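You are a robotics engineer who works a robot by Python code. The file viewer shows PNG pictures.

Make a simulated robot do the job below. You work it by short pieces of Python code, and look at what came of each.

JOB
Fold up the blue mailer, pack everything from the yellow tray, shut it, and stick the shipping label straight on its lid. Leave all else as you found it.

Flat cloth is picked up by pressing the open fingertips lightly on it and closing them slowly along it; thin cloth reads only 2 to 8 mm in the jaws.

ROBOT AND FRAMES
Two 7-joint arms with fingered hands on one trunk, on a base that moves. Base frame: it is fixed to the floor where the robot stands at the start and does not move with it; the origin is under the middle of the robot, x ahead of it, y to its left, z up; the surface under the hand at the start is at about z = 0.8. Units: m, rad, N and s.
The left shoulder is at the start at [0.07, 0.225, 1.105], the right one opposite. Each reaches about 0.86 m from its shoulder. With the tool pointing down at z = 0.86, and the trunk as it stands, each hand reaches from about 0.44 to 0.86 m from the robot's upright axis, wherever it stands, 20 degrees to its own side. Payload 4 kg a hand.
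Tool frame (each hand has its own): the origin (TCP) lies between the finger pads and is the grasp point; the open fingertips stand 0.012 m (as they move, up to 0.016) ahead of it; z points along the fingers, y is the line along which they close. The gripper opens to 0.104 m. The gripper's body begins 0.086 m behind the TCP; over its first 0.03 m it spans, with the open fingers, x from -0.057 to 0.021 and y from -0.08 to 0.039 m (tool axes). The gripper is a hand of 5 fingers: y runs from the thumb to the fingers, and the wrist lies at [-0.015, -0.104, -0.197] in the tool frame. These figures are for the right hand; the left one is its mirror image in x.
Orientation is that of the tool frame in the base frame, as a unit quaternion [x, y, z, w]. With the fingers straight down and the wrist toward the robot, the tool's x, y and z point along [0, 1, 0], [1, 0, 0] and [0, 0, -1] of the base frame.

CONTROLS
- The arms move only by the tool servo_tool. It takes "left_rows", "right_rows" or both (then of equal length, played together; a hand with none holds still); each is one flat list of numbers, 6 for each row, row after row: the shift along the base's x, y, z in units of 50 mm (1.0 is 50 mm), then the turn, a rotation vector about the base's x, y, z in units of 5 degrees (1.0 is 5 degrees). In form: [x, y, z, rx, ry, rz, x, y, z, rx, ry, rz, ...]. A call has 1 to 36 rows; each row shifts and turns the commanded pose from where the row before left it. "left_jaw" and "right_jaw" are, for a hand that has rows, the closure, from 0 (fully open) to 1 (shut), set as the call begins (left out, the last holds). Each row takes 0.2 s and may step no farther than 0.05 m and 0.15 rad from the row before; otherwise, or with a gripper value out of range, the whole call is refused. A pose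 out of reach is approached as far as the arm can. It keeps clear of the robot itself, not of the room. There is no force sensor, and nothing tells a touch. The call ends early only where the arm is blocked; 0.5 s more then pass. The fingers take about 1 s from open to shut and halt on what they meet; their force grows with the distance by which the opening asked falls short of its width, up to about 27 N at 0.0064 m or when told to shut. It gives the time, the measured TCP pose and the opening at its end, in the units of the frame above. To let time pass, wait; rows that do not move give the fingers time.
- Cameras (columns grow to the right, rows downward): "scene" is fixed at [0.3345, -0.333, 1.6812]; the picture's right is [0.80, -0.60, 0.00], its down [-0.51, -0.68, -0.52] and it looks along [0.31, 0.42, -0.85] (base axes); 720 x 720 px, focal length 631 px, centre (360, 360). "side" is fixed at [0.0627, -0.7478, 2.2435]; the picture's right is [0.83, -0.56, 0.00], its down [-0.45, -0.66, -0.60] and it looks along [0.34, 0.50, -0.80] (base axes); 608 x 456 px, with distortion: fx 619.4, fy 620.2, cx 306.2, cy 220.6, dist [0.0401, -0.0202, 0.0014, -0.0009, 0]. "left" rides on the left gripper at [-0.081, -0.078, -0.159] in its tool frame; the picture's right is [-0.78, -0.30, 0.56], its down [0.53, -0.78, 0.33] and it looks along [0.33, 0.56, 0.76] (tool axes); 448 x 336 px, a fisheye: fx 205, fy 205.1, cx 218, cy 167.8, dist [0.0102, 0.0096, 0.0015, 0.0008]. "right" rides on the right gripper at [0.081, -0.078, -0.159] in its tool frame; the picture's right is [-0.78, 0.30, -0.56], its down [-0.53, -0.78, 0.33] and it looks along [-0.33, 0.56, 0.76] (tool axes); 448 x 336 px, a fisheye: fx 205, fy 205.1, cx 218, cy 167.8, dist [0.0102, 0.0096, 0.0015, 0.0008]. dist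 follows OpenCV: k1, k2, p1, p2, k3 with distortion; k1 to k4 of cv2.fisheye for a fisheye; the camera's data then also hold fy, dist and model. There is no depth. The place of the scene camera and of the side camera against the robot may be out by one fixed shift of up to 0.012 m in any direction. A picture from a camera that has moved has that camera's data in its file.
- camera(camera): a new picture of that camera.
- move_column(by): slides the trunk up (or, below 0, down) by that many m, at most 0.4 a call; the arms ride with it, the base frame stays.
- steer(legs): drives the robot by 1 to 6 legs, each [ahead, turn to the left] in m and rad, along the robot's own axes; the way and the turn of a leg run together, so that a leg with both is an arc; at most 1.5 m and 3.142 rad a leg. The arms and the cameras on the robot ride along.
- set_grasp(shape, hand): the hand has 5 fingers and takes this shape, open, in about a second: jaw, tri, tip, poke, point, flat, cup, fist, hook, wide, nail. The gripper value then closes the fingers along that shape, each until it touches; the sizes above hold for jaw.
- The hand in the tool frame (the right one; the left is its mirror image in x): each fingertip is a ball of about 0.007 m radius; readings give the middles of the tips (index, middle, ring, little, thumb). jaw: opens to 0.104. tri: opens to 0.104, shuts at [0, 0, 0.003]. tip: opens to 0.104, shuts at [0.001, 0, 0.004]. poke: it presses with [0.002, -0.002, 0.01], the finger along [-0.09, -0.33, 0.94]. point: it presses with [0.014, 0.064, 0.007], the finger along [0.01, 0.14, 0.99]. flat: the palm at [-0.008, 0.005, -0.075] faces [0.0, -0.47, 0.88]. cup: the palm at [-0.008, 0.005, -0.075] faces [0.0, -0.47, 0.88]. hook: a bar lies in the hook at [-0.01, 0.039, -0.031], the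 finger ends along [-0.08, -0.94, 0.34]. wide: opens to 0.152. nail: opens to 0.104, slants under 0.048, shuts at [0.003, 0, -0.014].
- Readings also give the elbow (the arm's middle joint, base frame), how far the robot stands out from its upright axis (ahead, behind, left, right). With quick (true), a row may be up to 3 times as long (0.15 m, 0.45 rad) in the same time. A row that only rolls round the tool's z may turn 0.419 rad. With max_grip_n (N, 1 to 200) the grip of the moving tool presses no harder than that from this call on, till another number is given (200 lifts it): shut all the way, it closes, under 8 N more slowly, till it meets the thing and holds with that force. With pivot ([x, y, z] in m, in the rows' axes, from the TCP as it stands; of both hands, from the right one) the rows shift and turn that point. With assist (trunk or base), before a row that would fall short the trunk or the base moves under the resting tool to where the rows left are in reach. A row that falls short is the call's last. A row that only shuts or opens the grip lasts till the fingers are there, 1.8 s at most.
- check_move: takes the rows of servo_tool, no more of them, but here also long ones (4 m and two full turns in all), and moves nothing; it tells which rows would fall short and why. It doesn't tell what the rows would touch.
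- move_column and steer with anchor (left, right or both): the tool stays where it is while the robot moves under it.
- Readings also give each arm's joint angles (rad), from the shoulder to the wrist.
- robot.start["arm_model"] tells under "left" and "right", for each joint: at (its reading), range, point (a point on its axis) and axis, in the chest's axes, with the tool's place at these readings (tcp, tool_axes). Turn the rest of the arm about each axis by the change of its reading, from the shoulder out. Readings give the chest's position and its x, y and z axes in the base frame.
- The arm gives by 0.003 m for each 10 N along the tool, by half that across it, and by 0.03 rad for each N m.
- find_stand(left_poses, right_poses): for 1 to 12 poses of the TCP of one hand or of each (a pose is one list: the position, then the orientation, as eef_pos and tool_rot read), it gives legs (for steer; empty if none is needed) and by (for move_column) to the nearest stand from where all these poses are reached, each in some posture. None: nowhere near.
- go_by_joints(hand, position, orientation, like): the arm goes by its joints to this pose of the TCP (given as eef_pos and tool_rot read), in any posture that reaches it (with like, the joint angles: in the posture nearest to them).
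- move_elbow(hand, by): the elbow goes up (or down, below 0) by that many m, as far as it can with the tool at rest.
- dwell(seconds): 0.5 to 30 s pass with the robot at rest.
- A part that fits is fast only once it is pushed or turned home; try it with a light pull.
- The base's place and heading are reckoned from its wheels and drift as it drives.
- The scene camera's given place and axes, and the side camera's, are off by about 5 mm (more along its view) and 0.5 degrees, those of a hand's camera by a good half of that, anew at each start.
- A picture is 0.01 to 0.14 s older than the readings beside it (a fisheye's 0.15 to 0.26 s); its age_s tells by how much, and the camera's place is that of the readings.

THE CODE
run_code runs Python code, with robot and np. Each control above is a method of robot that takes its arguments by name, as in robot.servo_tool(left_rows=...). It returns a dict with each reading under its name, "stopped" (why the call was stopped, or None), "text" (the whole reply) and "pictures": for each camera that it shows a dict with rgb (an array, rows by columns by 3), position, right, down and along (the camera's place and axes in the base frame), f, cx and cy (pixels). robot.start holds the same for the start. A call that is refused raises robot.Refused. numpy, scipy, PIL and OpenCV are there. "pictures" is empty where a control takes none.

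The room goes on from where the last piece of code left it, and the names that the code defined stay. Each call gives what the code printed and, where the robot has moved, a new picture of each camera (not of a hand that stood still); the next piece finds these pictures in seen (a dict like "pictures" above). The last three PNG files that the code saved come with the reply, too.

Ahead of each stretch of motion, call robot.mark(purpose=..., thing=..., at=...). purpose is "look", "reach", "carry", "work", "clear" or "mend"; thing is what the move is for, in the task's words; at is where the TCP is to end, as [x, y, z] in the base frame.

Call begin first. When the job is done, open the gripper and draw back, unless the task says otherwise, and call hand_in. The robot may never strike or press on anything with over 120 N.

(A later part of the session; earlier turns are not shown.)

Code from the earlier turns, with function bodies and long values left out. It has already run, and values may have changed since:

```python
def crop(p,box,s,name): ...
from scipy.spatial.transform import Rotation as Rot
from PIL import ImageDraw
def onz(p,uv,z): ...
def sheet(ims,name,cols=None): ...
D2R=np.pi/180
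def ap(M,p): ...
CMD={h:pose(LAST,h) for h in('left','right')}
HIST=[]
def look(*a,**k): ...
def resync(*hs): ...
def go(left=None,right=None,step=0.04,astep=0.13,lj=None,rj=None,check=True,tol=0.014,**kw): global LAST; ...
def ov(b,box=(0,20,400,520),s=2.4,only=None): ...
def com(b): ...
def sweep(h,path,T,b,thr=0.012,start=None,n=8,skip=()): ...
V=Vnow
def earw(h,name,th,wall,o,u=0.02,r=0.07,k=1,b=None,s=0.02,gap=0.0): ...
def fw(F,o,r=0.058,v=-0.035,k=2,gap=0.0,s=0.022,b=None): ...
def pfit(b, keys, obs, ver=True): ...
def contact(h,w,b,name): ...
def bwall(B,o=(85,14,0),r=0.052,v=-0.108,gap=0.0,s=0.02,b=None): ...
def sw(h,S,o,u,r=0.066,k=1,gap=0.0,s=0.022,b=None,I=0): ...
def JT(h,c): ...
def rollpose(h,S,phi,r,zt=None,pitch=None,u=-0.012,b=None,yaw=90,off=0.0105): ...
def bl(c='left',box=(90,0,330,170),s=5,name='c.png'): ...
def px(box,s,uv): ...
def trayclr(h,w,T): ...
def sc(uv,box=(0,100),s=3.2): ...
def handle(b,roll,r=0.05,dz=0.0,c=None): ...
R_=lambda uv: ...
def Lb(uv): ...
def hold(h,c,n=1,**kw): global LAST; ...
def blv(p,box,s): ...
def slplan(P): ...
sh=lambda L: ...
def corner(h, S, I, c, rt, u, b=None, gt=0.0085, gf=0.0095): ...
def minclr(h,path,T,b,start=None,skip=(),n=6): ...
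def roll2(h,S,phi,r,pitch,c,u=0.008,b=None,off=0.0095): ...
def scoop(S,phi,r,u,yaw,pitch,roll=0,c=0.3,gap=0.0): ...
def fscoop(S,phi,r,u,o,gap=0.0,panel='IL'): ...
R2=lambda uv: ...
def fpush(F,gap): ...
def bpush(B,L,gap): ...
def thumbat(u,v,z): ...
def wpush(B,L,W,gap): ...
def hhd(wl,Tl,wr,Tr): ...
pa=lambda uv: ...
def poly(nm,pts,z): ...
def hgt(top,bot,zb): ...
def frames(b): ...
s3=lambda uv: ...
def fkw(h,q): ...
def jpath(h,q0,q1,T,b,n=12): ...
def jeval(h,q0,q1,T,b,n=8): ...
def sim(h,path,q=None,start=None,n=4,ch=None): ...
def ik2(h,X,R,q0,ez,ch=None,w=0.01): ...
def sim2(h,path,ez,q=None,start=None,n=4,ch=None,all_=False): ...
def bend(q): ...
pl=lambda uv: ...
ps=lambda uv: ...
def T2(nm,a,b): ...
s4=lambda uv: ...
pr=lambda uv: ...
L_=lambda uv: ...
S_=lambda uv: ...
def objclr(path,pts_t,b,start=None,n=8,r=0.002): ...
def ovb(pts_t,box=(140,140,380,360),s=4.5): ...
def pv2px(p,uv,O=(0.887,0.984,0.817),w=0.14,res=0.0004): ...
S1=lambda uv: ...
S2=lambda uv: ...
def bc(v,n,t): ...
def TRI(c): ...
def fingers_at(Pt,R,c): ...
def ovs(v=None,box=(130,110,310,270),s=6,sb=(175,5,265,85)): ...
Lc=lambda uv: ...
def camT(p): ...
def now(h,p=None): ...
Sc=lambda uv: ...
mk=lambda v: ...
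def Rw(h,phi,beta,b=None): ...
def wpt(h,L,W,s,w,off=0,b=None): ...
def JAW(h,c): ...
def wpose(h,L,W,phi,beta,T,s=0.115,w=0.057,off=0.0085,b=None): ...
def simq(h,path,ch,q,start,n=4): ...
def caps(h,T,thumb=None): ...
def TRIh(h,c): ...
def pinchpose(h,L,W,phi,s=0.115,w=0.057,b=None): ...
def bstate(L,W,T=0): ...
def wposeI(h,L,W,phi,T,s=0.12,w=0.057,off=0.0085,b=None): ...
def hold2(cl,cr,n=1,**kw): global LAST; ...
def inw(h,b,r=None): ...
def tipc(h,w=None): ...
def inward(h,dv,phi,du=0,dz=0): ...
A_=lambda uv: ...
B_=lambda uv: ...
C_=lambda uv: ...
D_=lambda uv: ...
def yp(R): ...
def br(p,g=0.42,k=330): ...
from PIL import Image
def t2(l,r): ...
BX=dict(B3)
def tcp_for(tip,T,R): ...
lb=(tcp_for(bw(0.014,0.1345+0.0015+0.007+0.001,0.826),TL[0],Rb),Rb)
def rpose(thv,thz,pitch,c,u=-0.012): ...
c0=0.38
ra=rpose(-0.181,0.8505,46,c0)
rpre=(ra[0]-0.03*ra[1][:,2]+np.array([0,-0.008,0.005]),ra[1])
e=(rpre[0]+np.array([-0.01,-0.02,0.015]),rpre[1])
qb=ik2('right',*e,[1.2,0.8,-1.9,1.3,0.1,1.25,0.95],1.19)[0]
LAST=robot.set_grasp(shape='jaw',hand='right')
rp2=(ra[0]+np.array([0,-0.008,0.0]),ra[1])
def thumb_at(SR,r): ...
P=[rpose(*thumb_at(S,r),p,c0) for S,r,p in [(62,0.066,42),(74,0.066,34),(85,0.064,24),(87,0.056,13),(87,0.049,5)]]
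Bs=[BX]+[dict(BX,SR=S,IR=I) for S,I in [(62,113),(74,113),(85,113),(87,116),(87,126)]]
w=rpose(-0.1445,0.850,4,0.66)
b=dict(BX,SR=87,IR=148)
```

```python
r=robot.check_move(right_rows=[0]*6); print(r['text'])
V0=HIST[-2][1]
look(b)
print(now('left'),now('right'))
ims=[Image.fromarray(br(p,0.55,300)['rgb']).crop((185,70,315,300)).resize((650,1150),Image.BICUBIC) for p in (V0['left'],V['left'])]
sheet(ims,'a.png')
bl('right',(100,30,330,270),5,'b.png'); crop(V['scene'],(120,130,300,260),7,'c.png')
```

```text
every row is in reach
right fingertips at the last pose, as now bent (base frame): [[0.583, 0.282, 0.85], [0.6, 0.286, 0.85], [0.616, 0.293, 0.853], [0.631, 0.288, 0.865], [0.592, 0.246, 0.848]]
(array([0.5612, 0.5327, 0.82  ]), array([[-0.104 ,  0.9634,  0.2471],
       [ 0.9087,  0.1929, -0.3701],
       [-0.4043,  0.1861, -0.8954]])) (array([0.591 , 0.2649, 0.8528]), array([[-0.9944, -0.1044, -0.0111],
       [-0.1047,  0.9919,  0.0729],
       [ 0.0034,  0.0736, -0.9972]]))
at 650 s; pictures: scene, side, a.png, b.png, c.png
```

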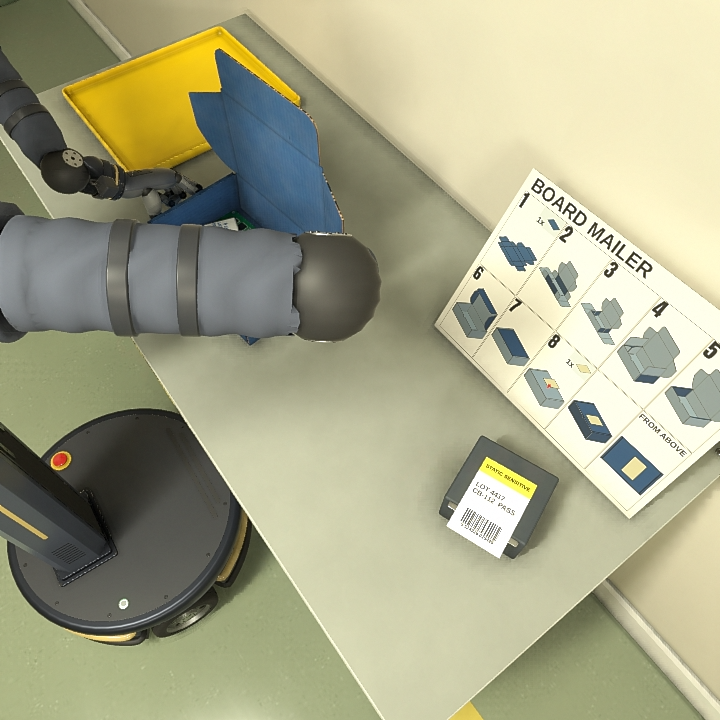

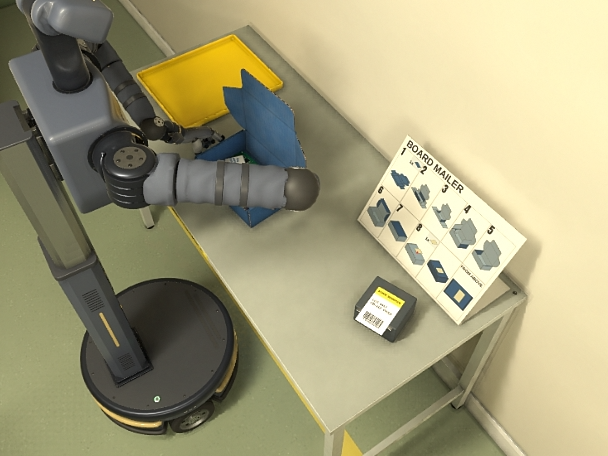

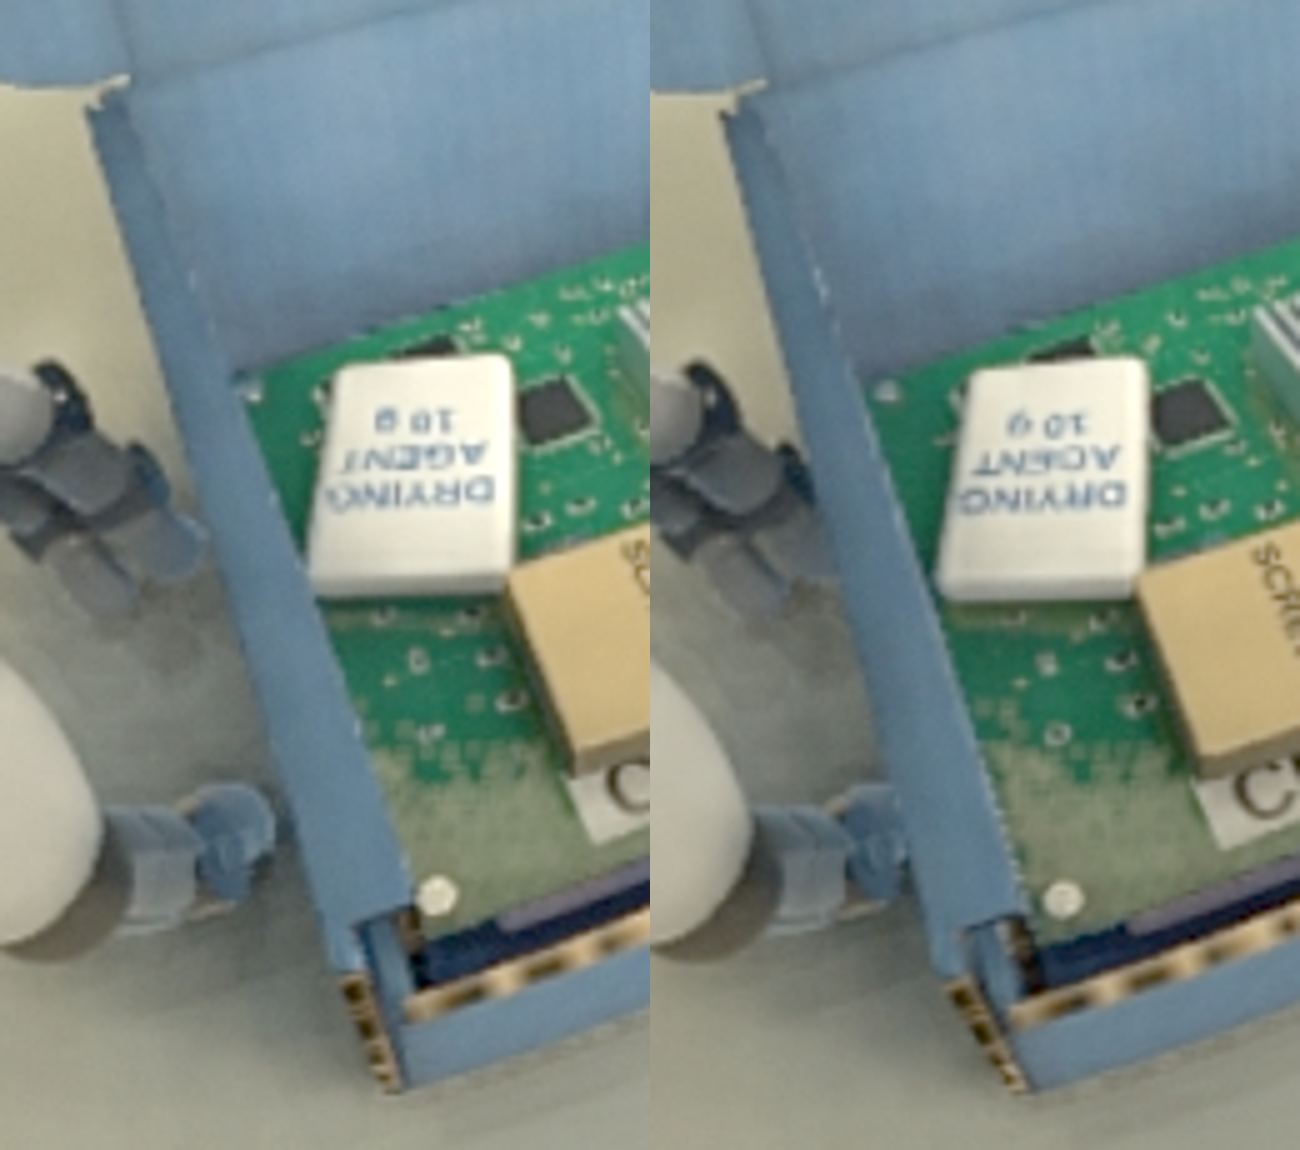

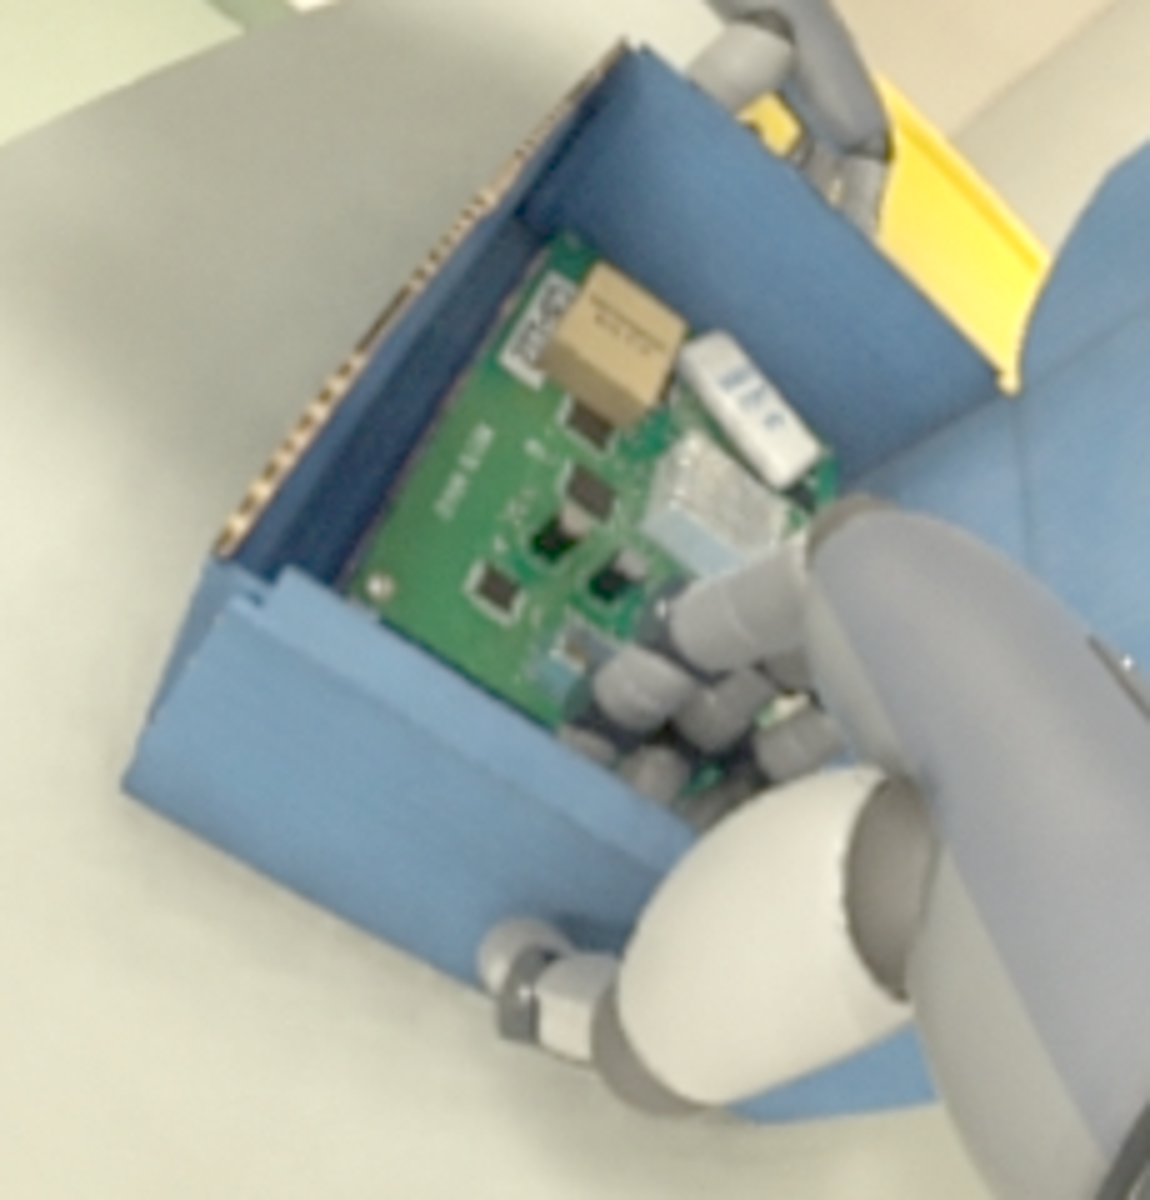

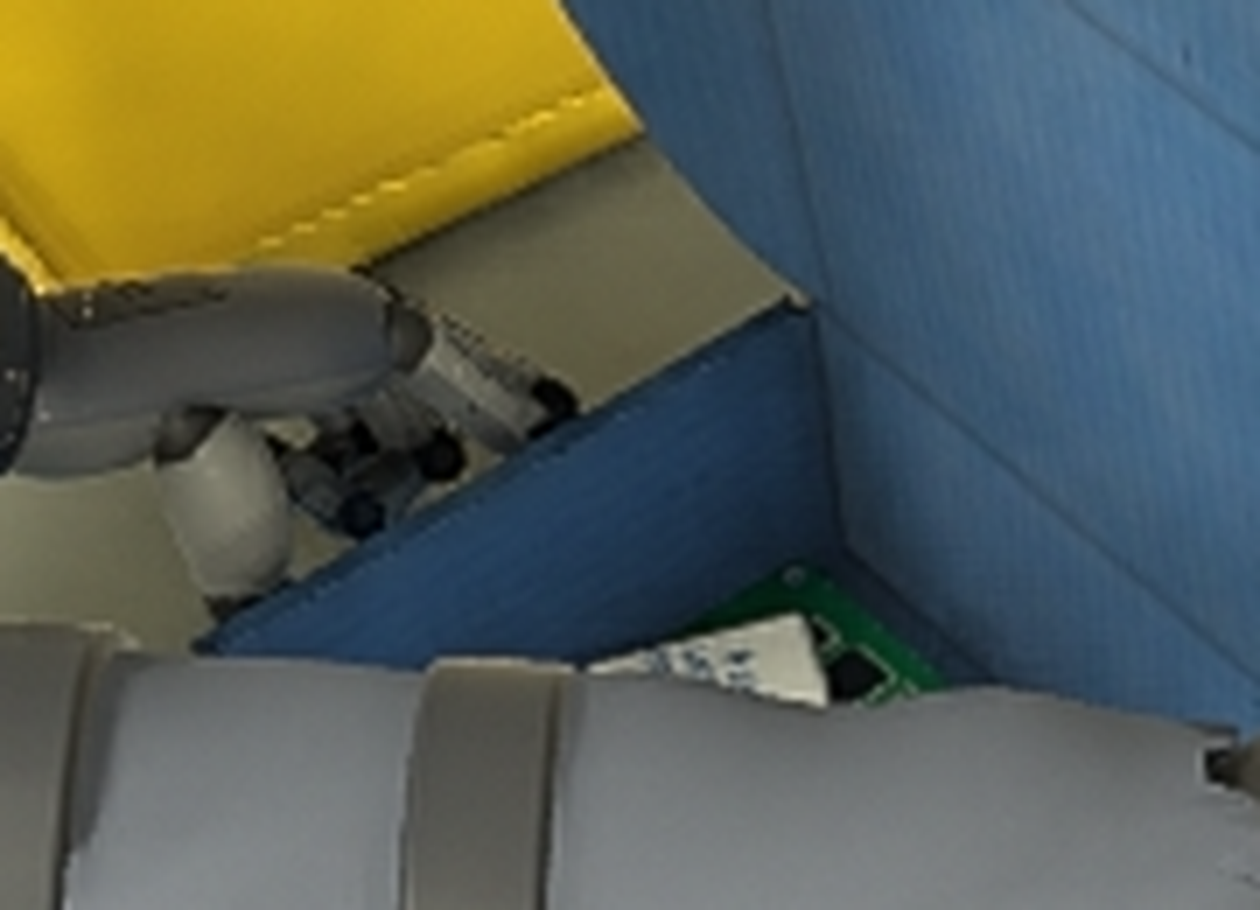

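```python
X,R=CMD['right']; Vb=frames(BX)['floor'][:3,1]; Ub=frames(BX)['floor'][:3,0]
w=(X-0.0125*Vb+np.array([0,0,-0.004]),R)
go(right=[(w[0],w[1],0.005)],rj=1.0,max_grip_n=27,check=False)
hold('right',1.0,1)
b=dict(BX,y=BX['y']+0.002,SR=90,IR=178); look(b); ov(b,(120,100,420,400),3.2); bl('left',(300,40,448,230),7,'a.png'); bl('right',(100,30,330,270),5,'c.png')
```

```text
right t 652.1 pos [0.5915 0.2507 0.8466] err mm [-0.7 -1.8 -3.8] deg [ 0.2  0.  -0.3] gap 0.0108 q [1.445, 0.59, -2.304, 1.576, -0.513, 0.431, 1.461] el [0.4926, -0.0408, 1.2598]
t 652.4 None [0.5926, 0.2512, 0.848] 0.0093 [[0.0142, 0.0087, 0.0024], [-0.0116, 0.0086, 0.0026], [-0.0285, 0.0109, -0.0012], [-0.042, 0.012, -0.0127], [0.0037, -0.0071, 0.0006]]
at 652 s; pictures: scene, right, side, b.png, a.png, c.png
```

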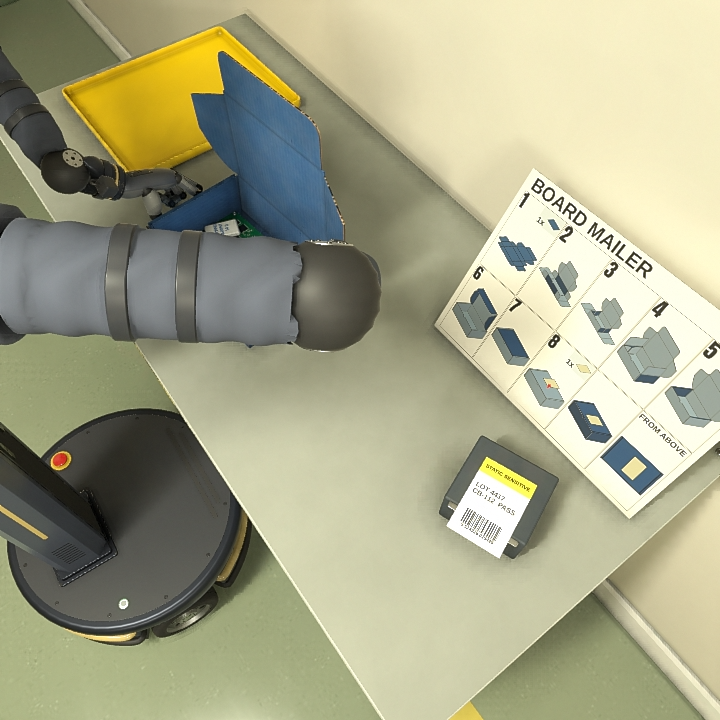

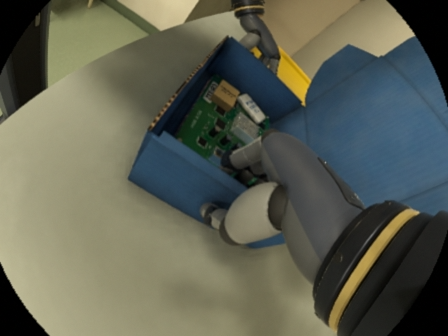

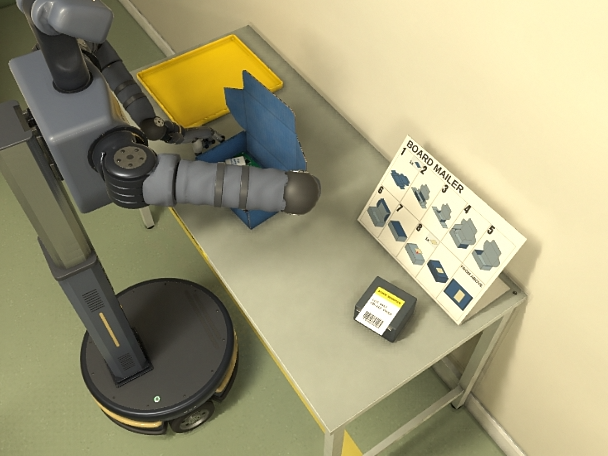

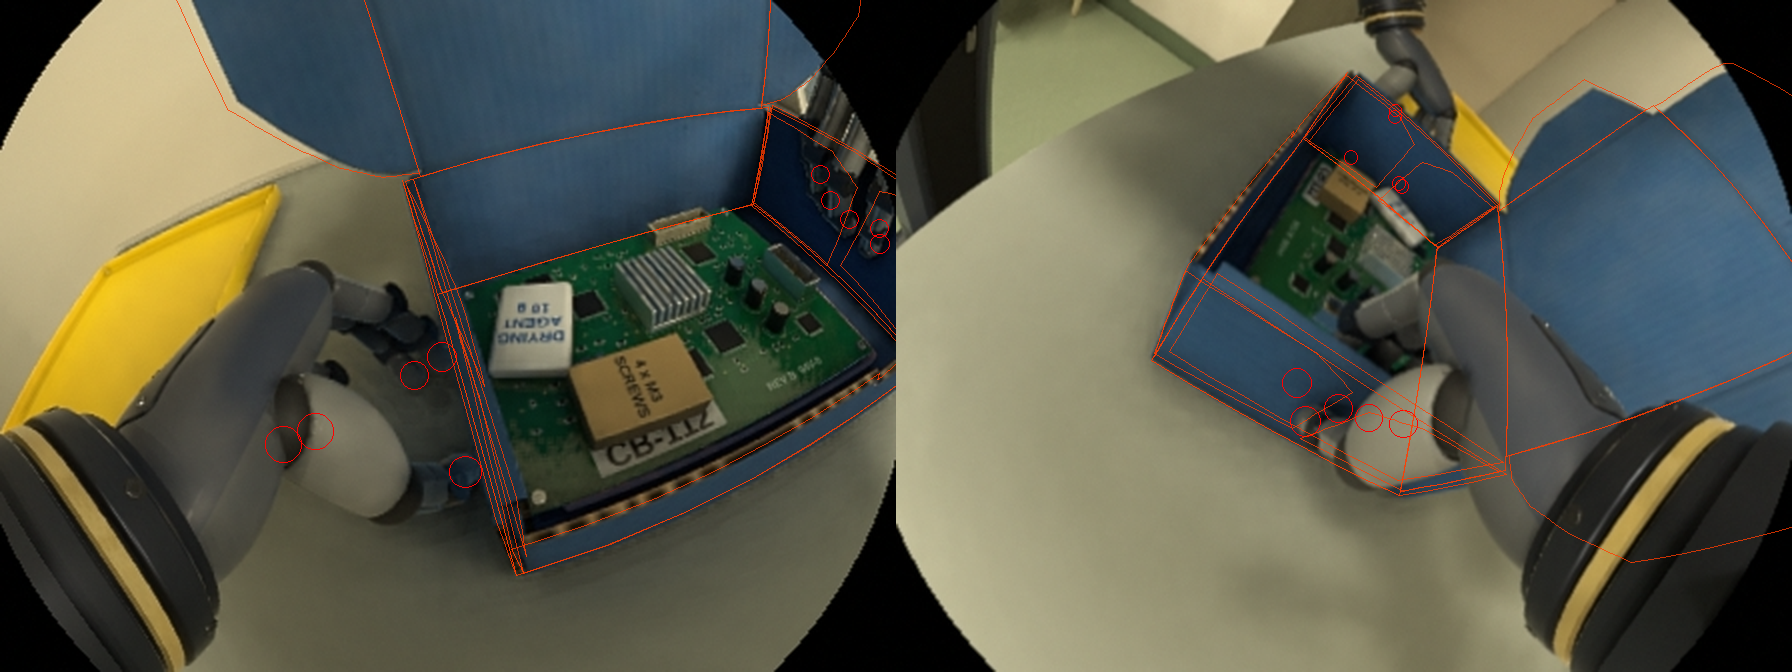

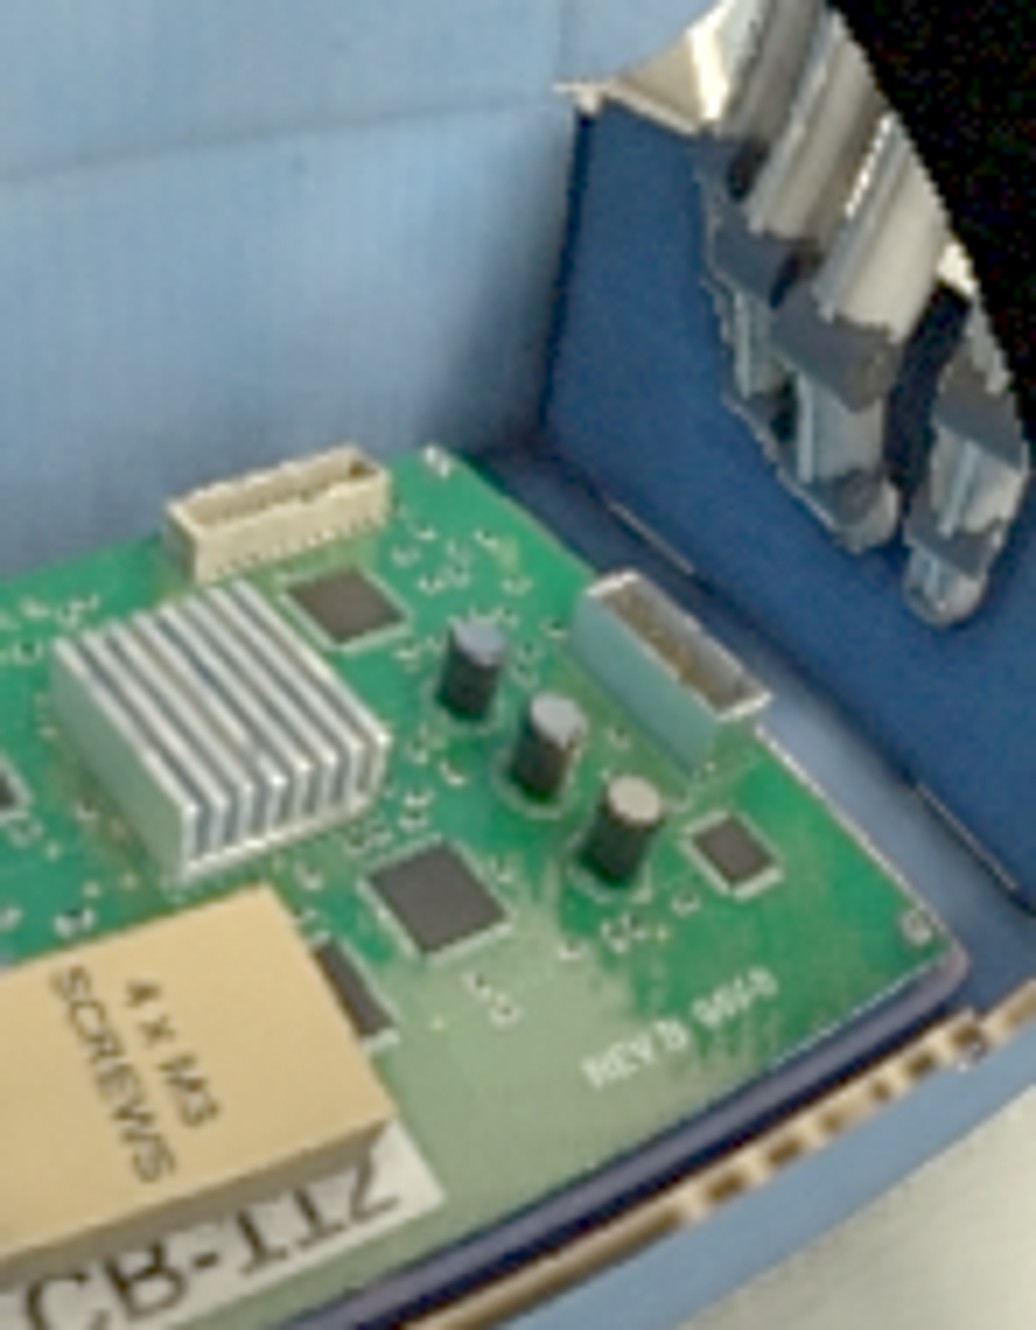

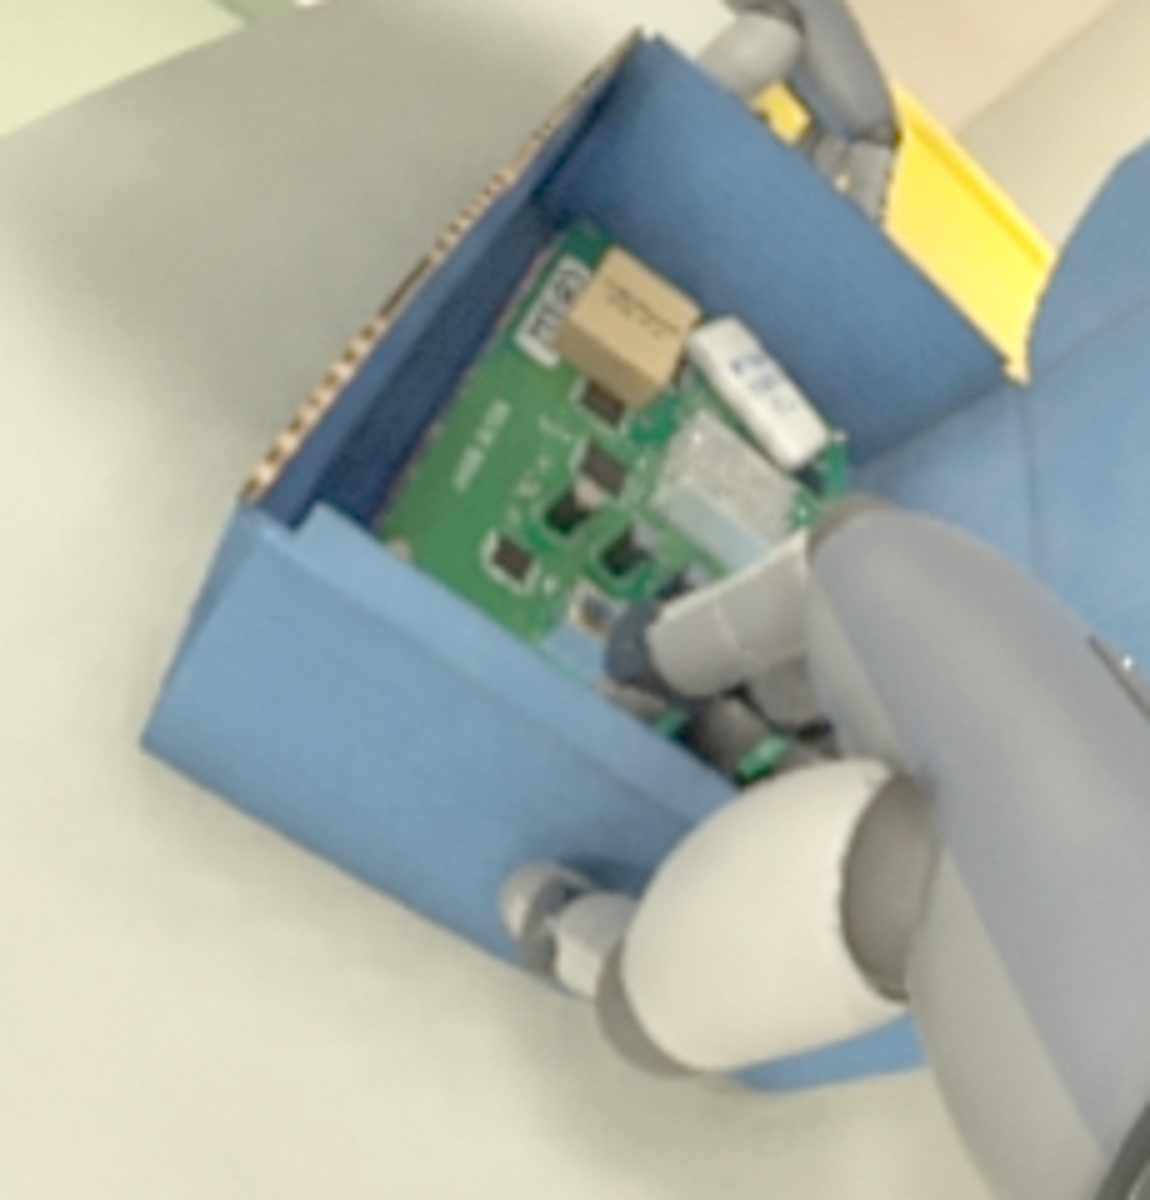

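```python
X,R=CMD['right']
go(right=[(X+np.array([0,0,-0.009]),R,0.003)],check=False)
print(LAST['right_fingertips'])
look(b); print(now('right')[0])
ims=[Image.fromarray(br(p,0.45,330)['rgb']).crop((365,40,448,190)).resize((830,1500),Image.BICUBIC) for p in (HIST[-2][1]['left'],V['left'])]
sheet(ims,'a.png')
ims=[Image.fromarray(br(p,0.55,300)['rgb']).crop((120,110,230,230)).resize((880,960),Image.BICUBIC) for p in (HIST[-2][1]['right'],V['right'])]
sheet(ims,'b.png')
```

```text
right t 653.4 pos [0.591  0.2498 0.845 ] err mm [-1.2 -2.7  3.6] deg [0.2 0.3 0. ] gap 0.0095 q [1.436, 0.588, -2.297, 1.564, -0.511, 0.438, 1.454] el [0.4938, -0.0418, 1.2569]
[[0.0072, 0.0104, 0.0027], [-0.0113, 0.0105, 0.0021], [-0.0285, 0.0109, -0.0012], [-0.0414, 0.0116, -0.012], [0.0021, -0.0079, 0.0014]]
[0.59   0.25   0.8475]
at 654 s; pictures: scene, side, c.png, a.png, b.png
```

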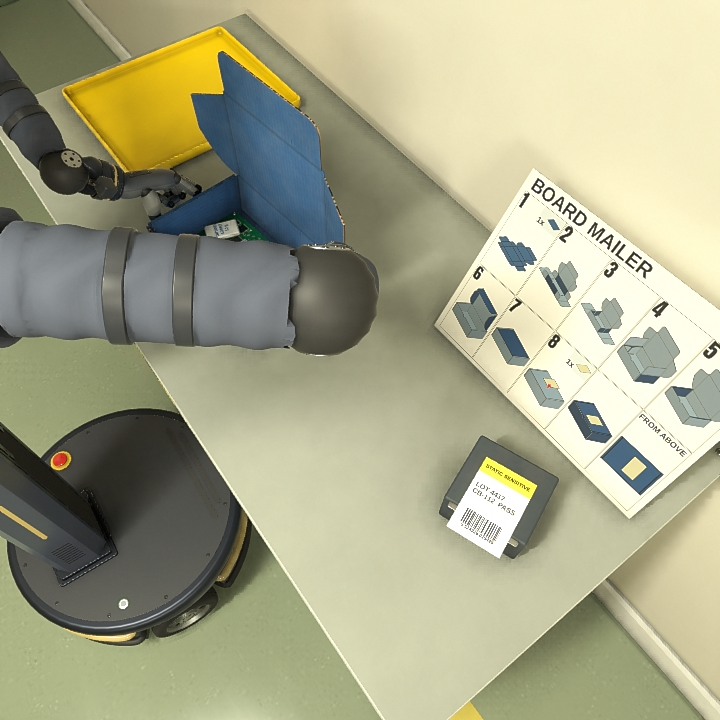

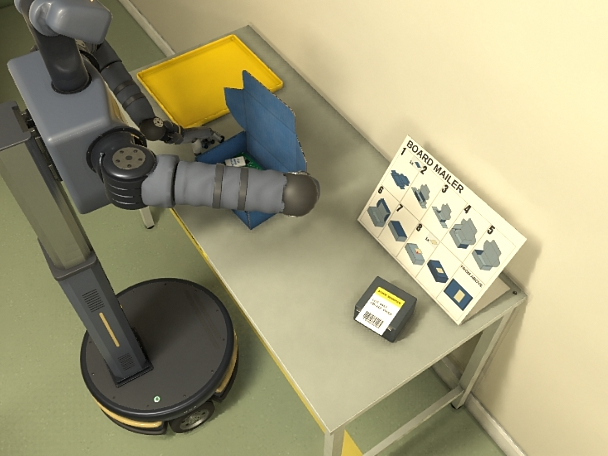

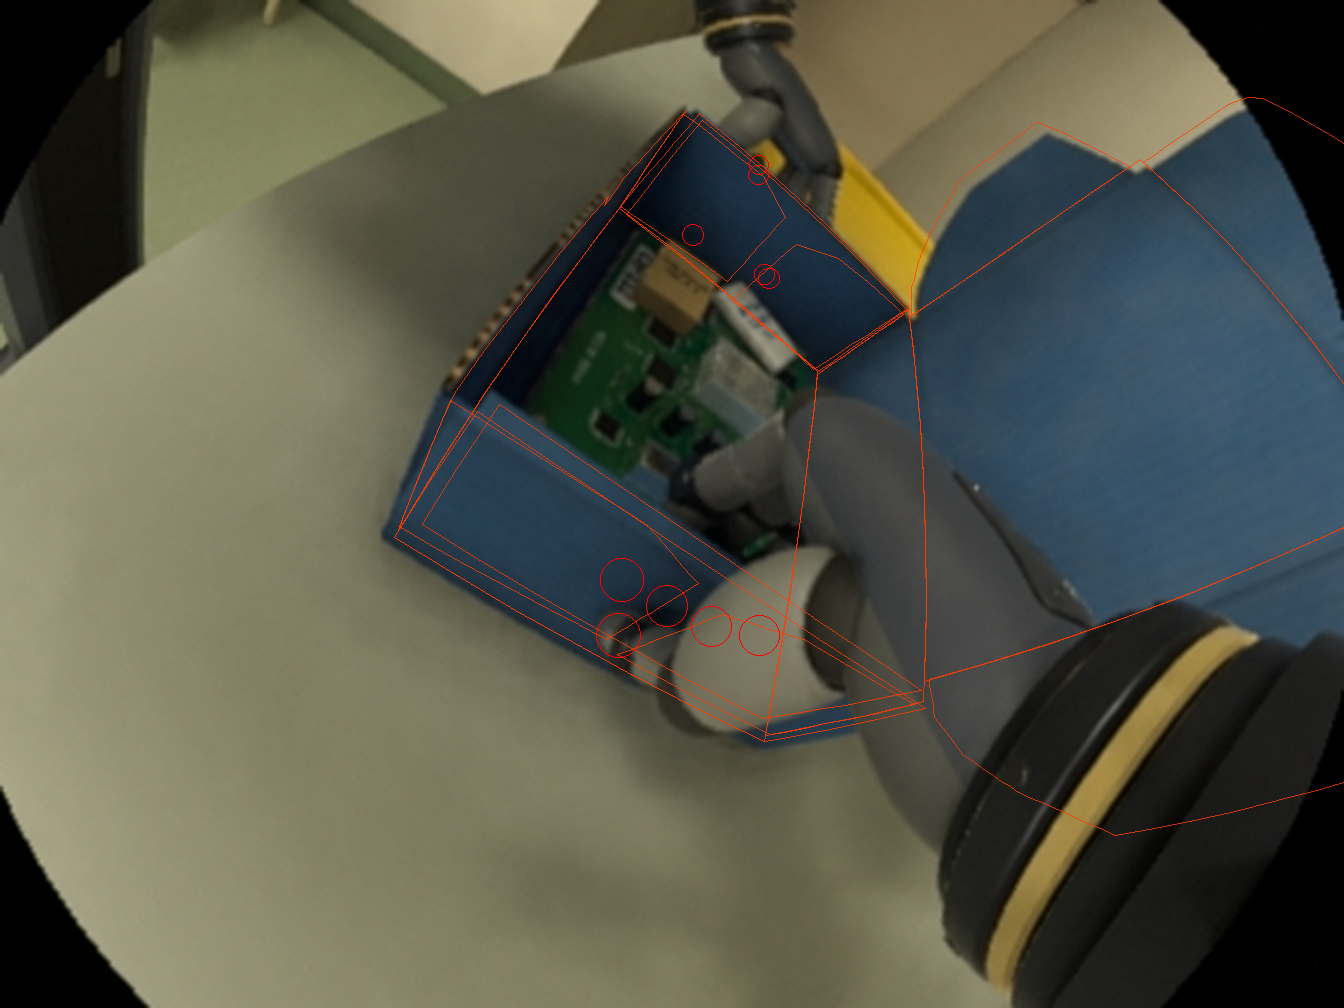

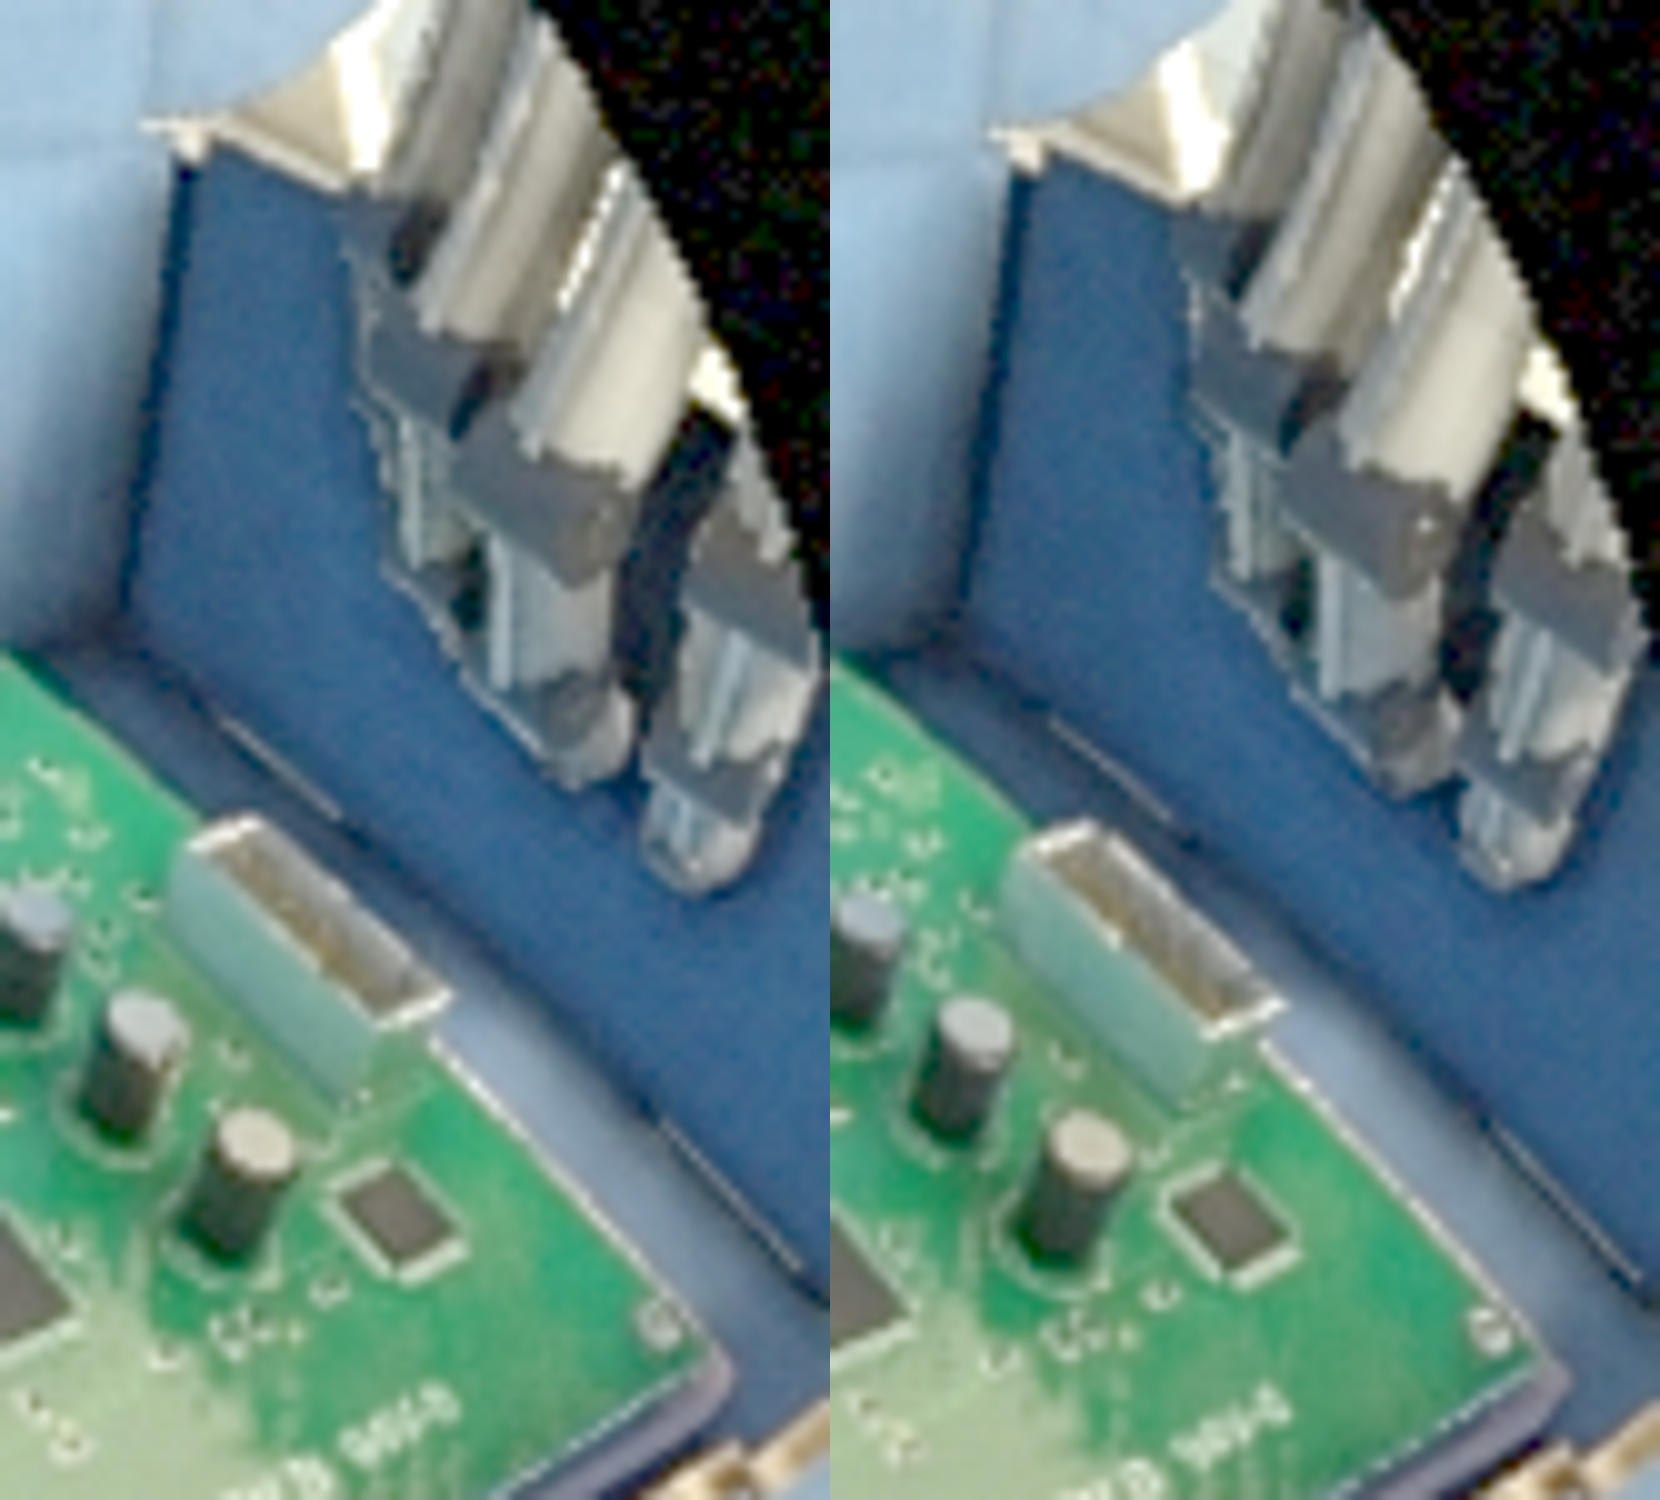

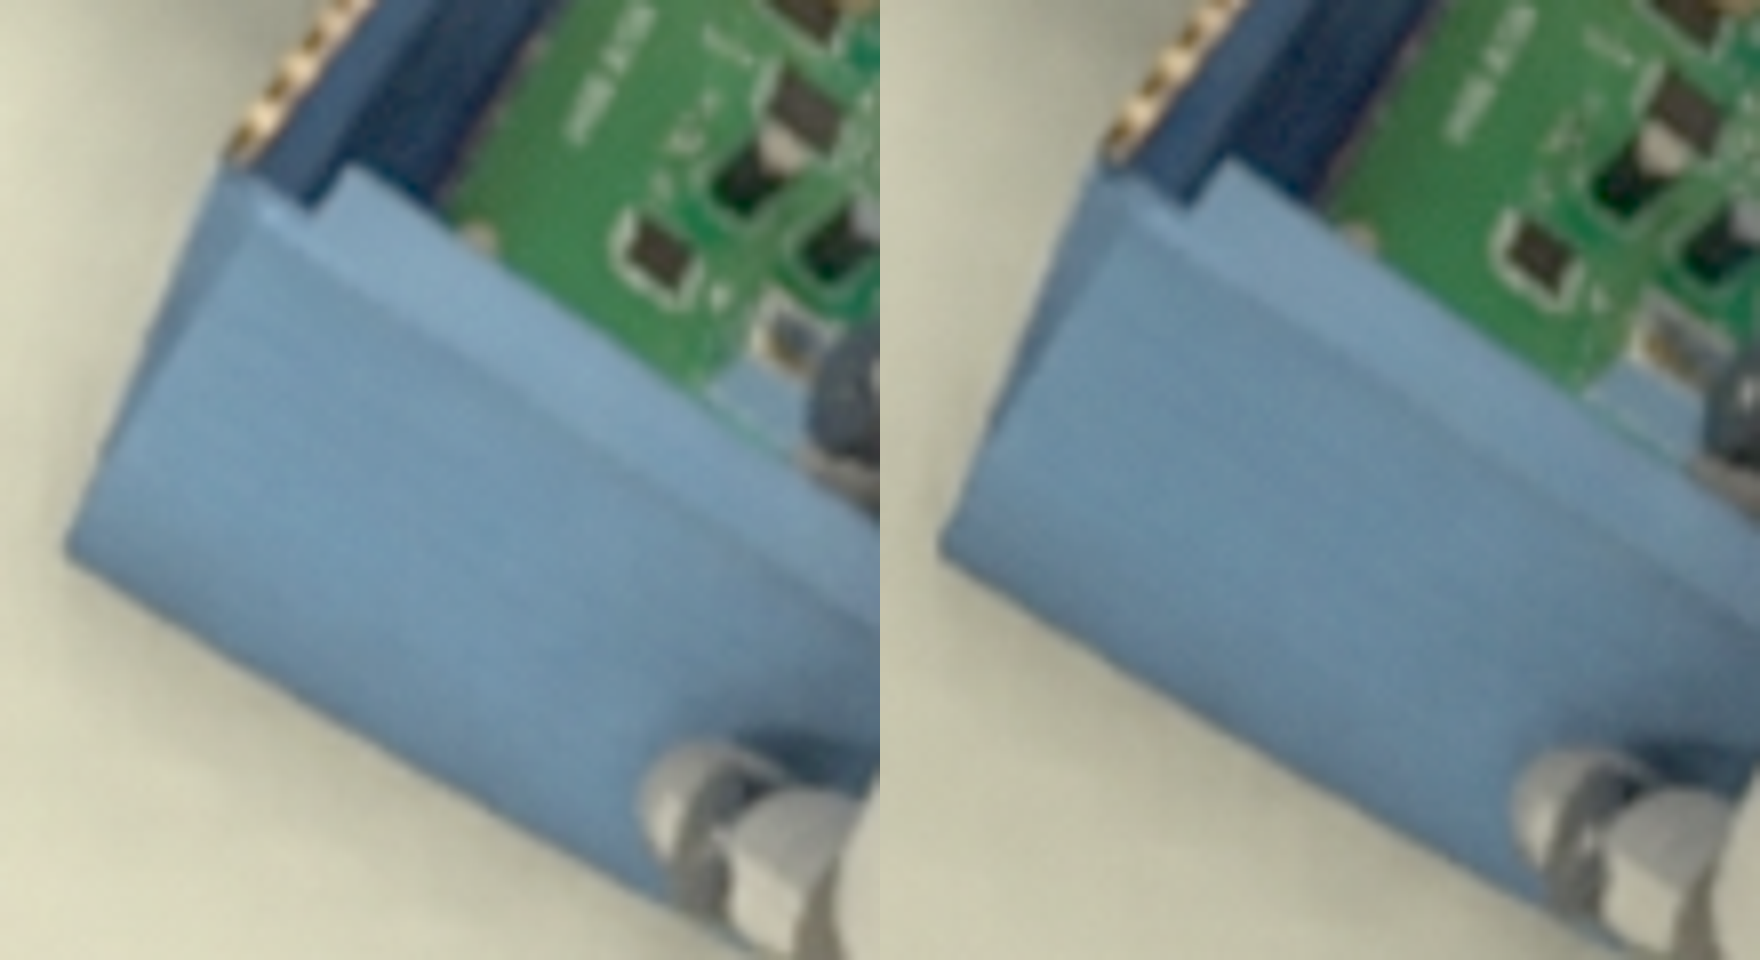

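```python
ims=[]
for i in (102,103,104,107):
    p=HIST[i][1]['left']; ims.append(Image.fromarray(br(p,0.45,330)['rgb']).resize((896,672),Image.BICUBIC))
sheet(ims,'a.png',2)
ims=[]
for i in range(120,len(HIST)-8,4):
    p=HIST[i][1]['left']; I=Image.fromarray(br(p,0.45,330)['rgb']); ImageDraw.Draw(I).text((5,5),str(i),fill=(255,0,0)); ims.append(I)
sheet(ims,'b.png',4)
Mi=np.linalg.inv(frames(BX)['floor'])
for uv in [(222,717),(338,815),(660,1125),(795,1275),(130,615)]:
    print(np.round(ap(Mi,onz(HIST[-2][1]['left'],px((365,40),10,uv),0.8025)),4))
```

```text
[ 0.06   -0.1268  0.0015]
[ 0.0337 -0.1267  0.0015]
[-0.0342 -0.1255  0.0015]
[-0.0614 -0.1245  0.0015]
[ 0.0887 -0.1337  0.0015]
at 654 s; pictures: a.png, b.png
```

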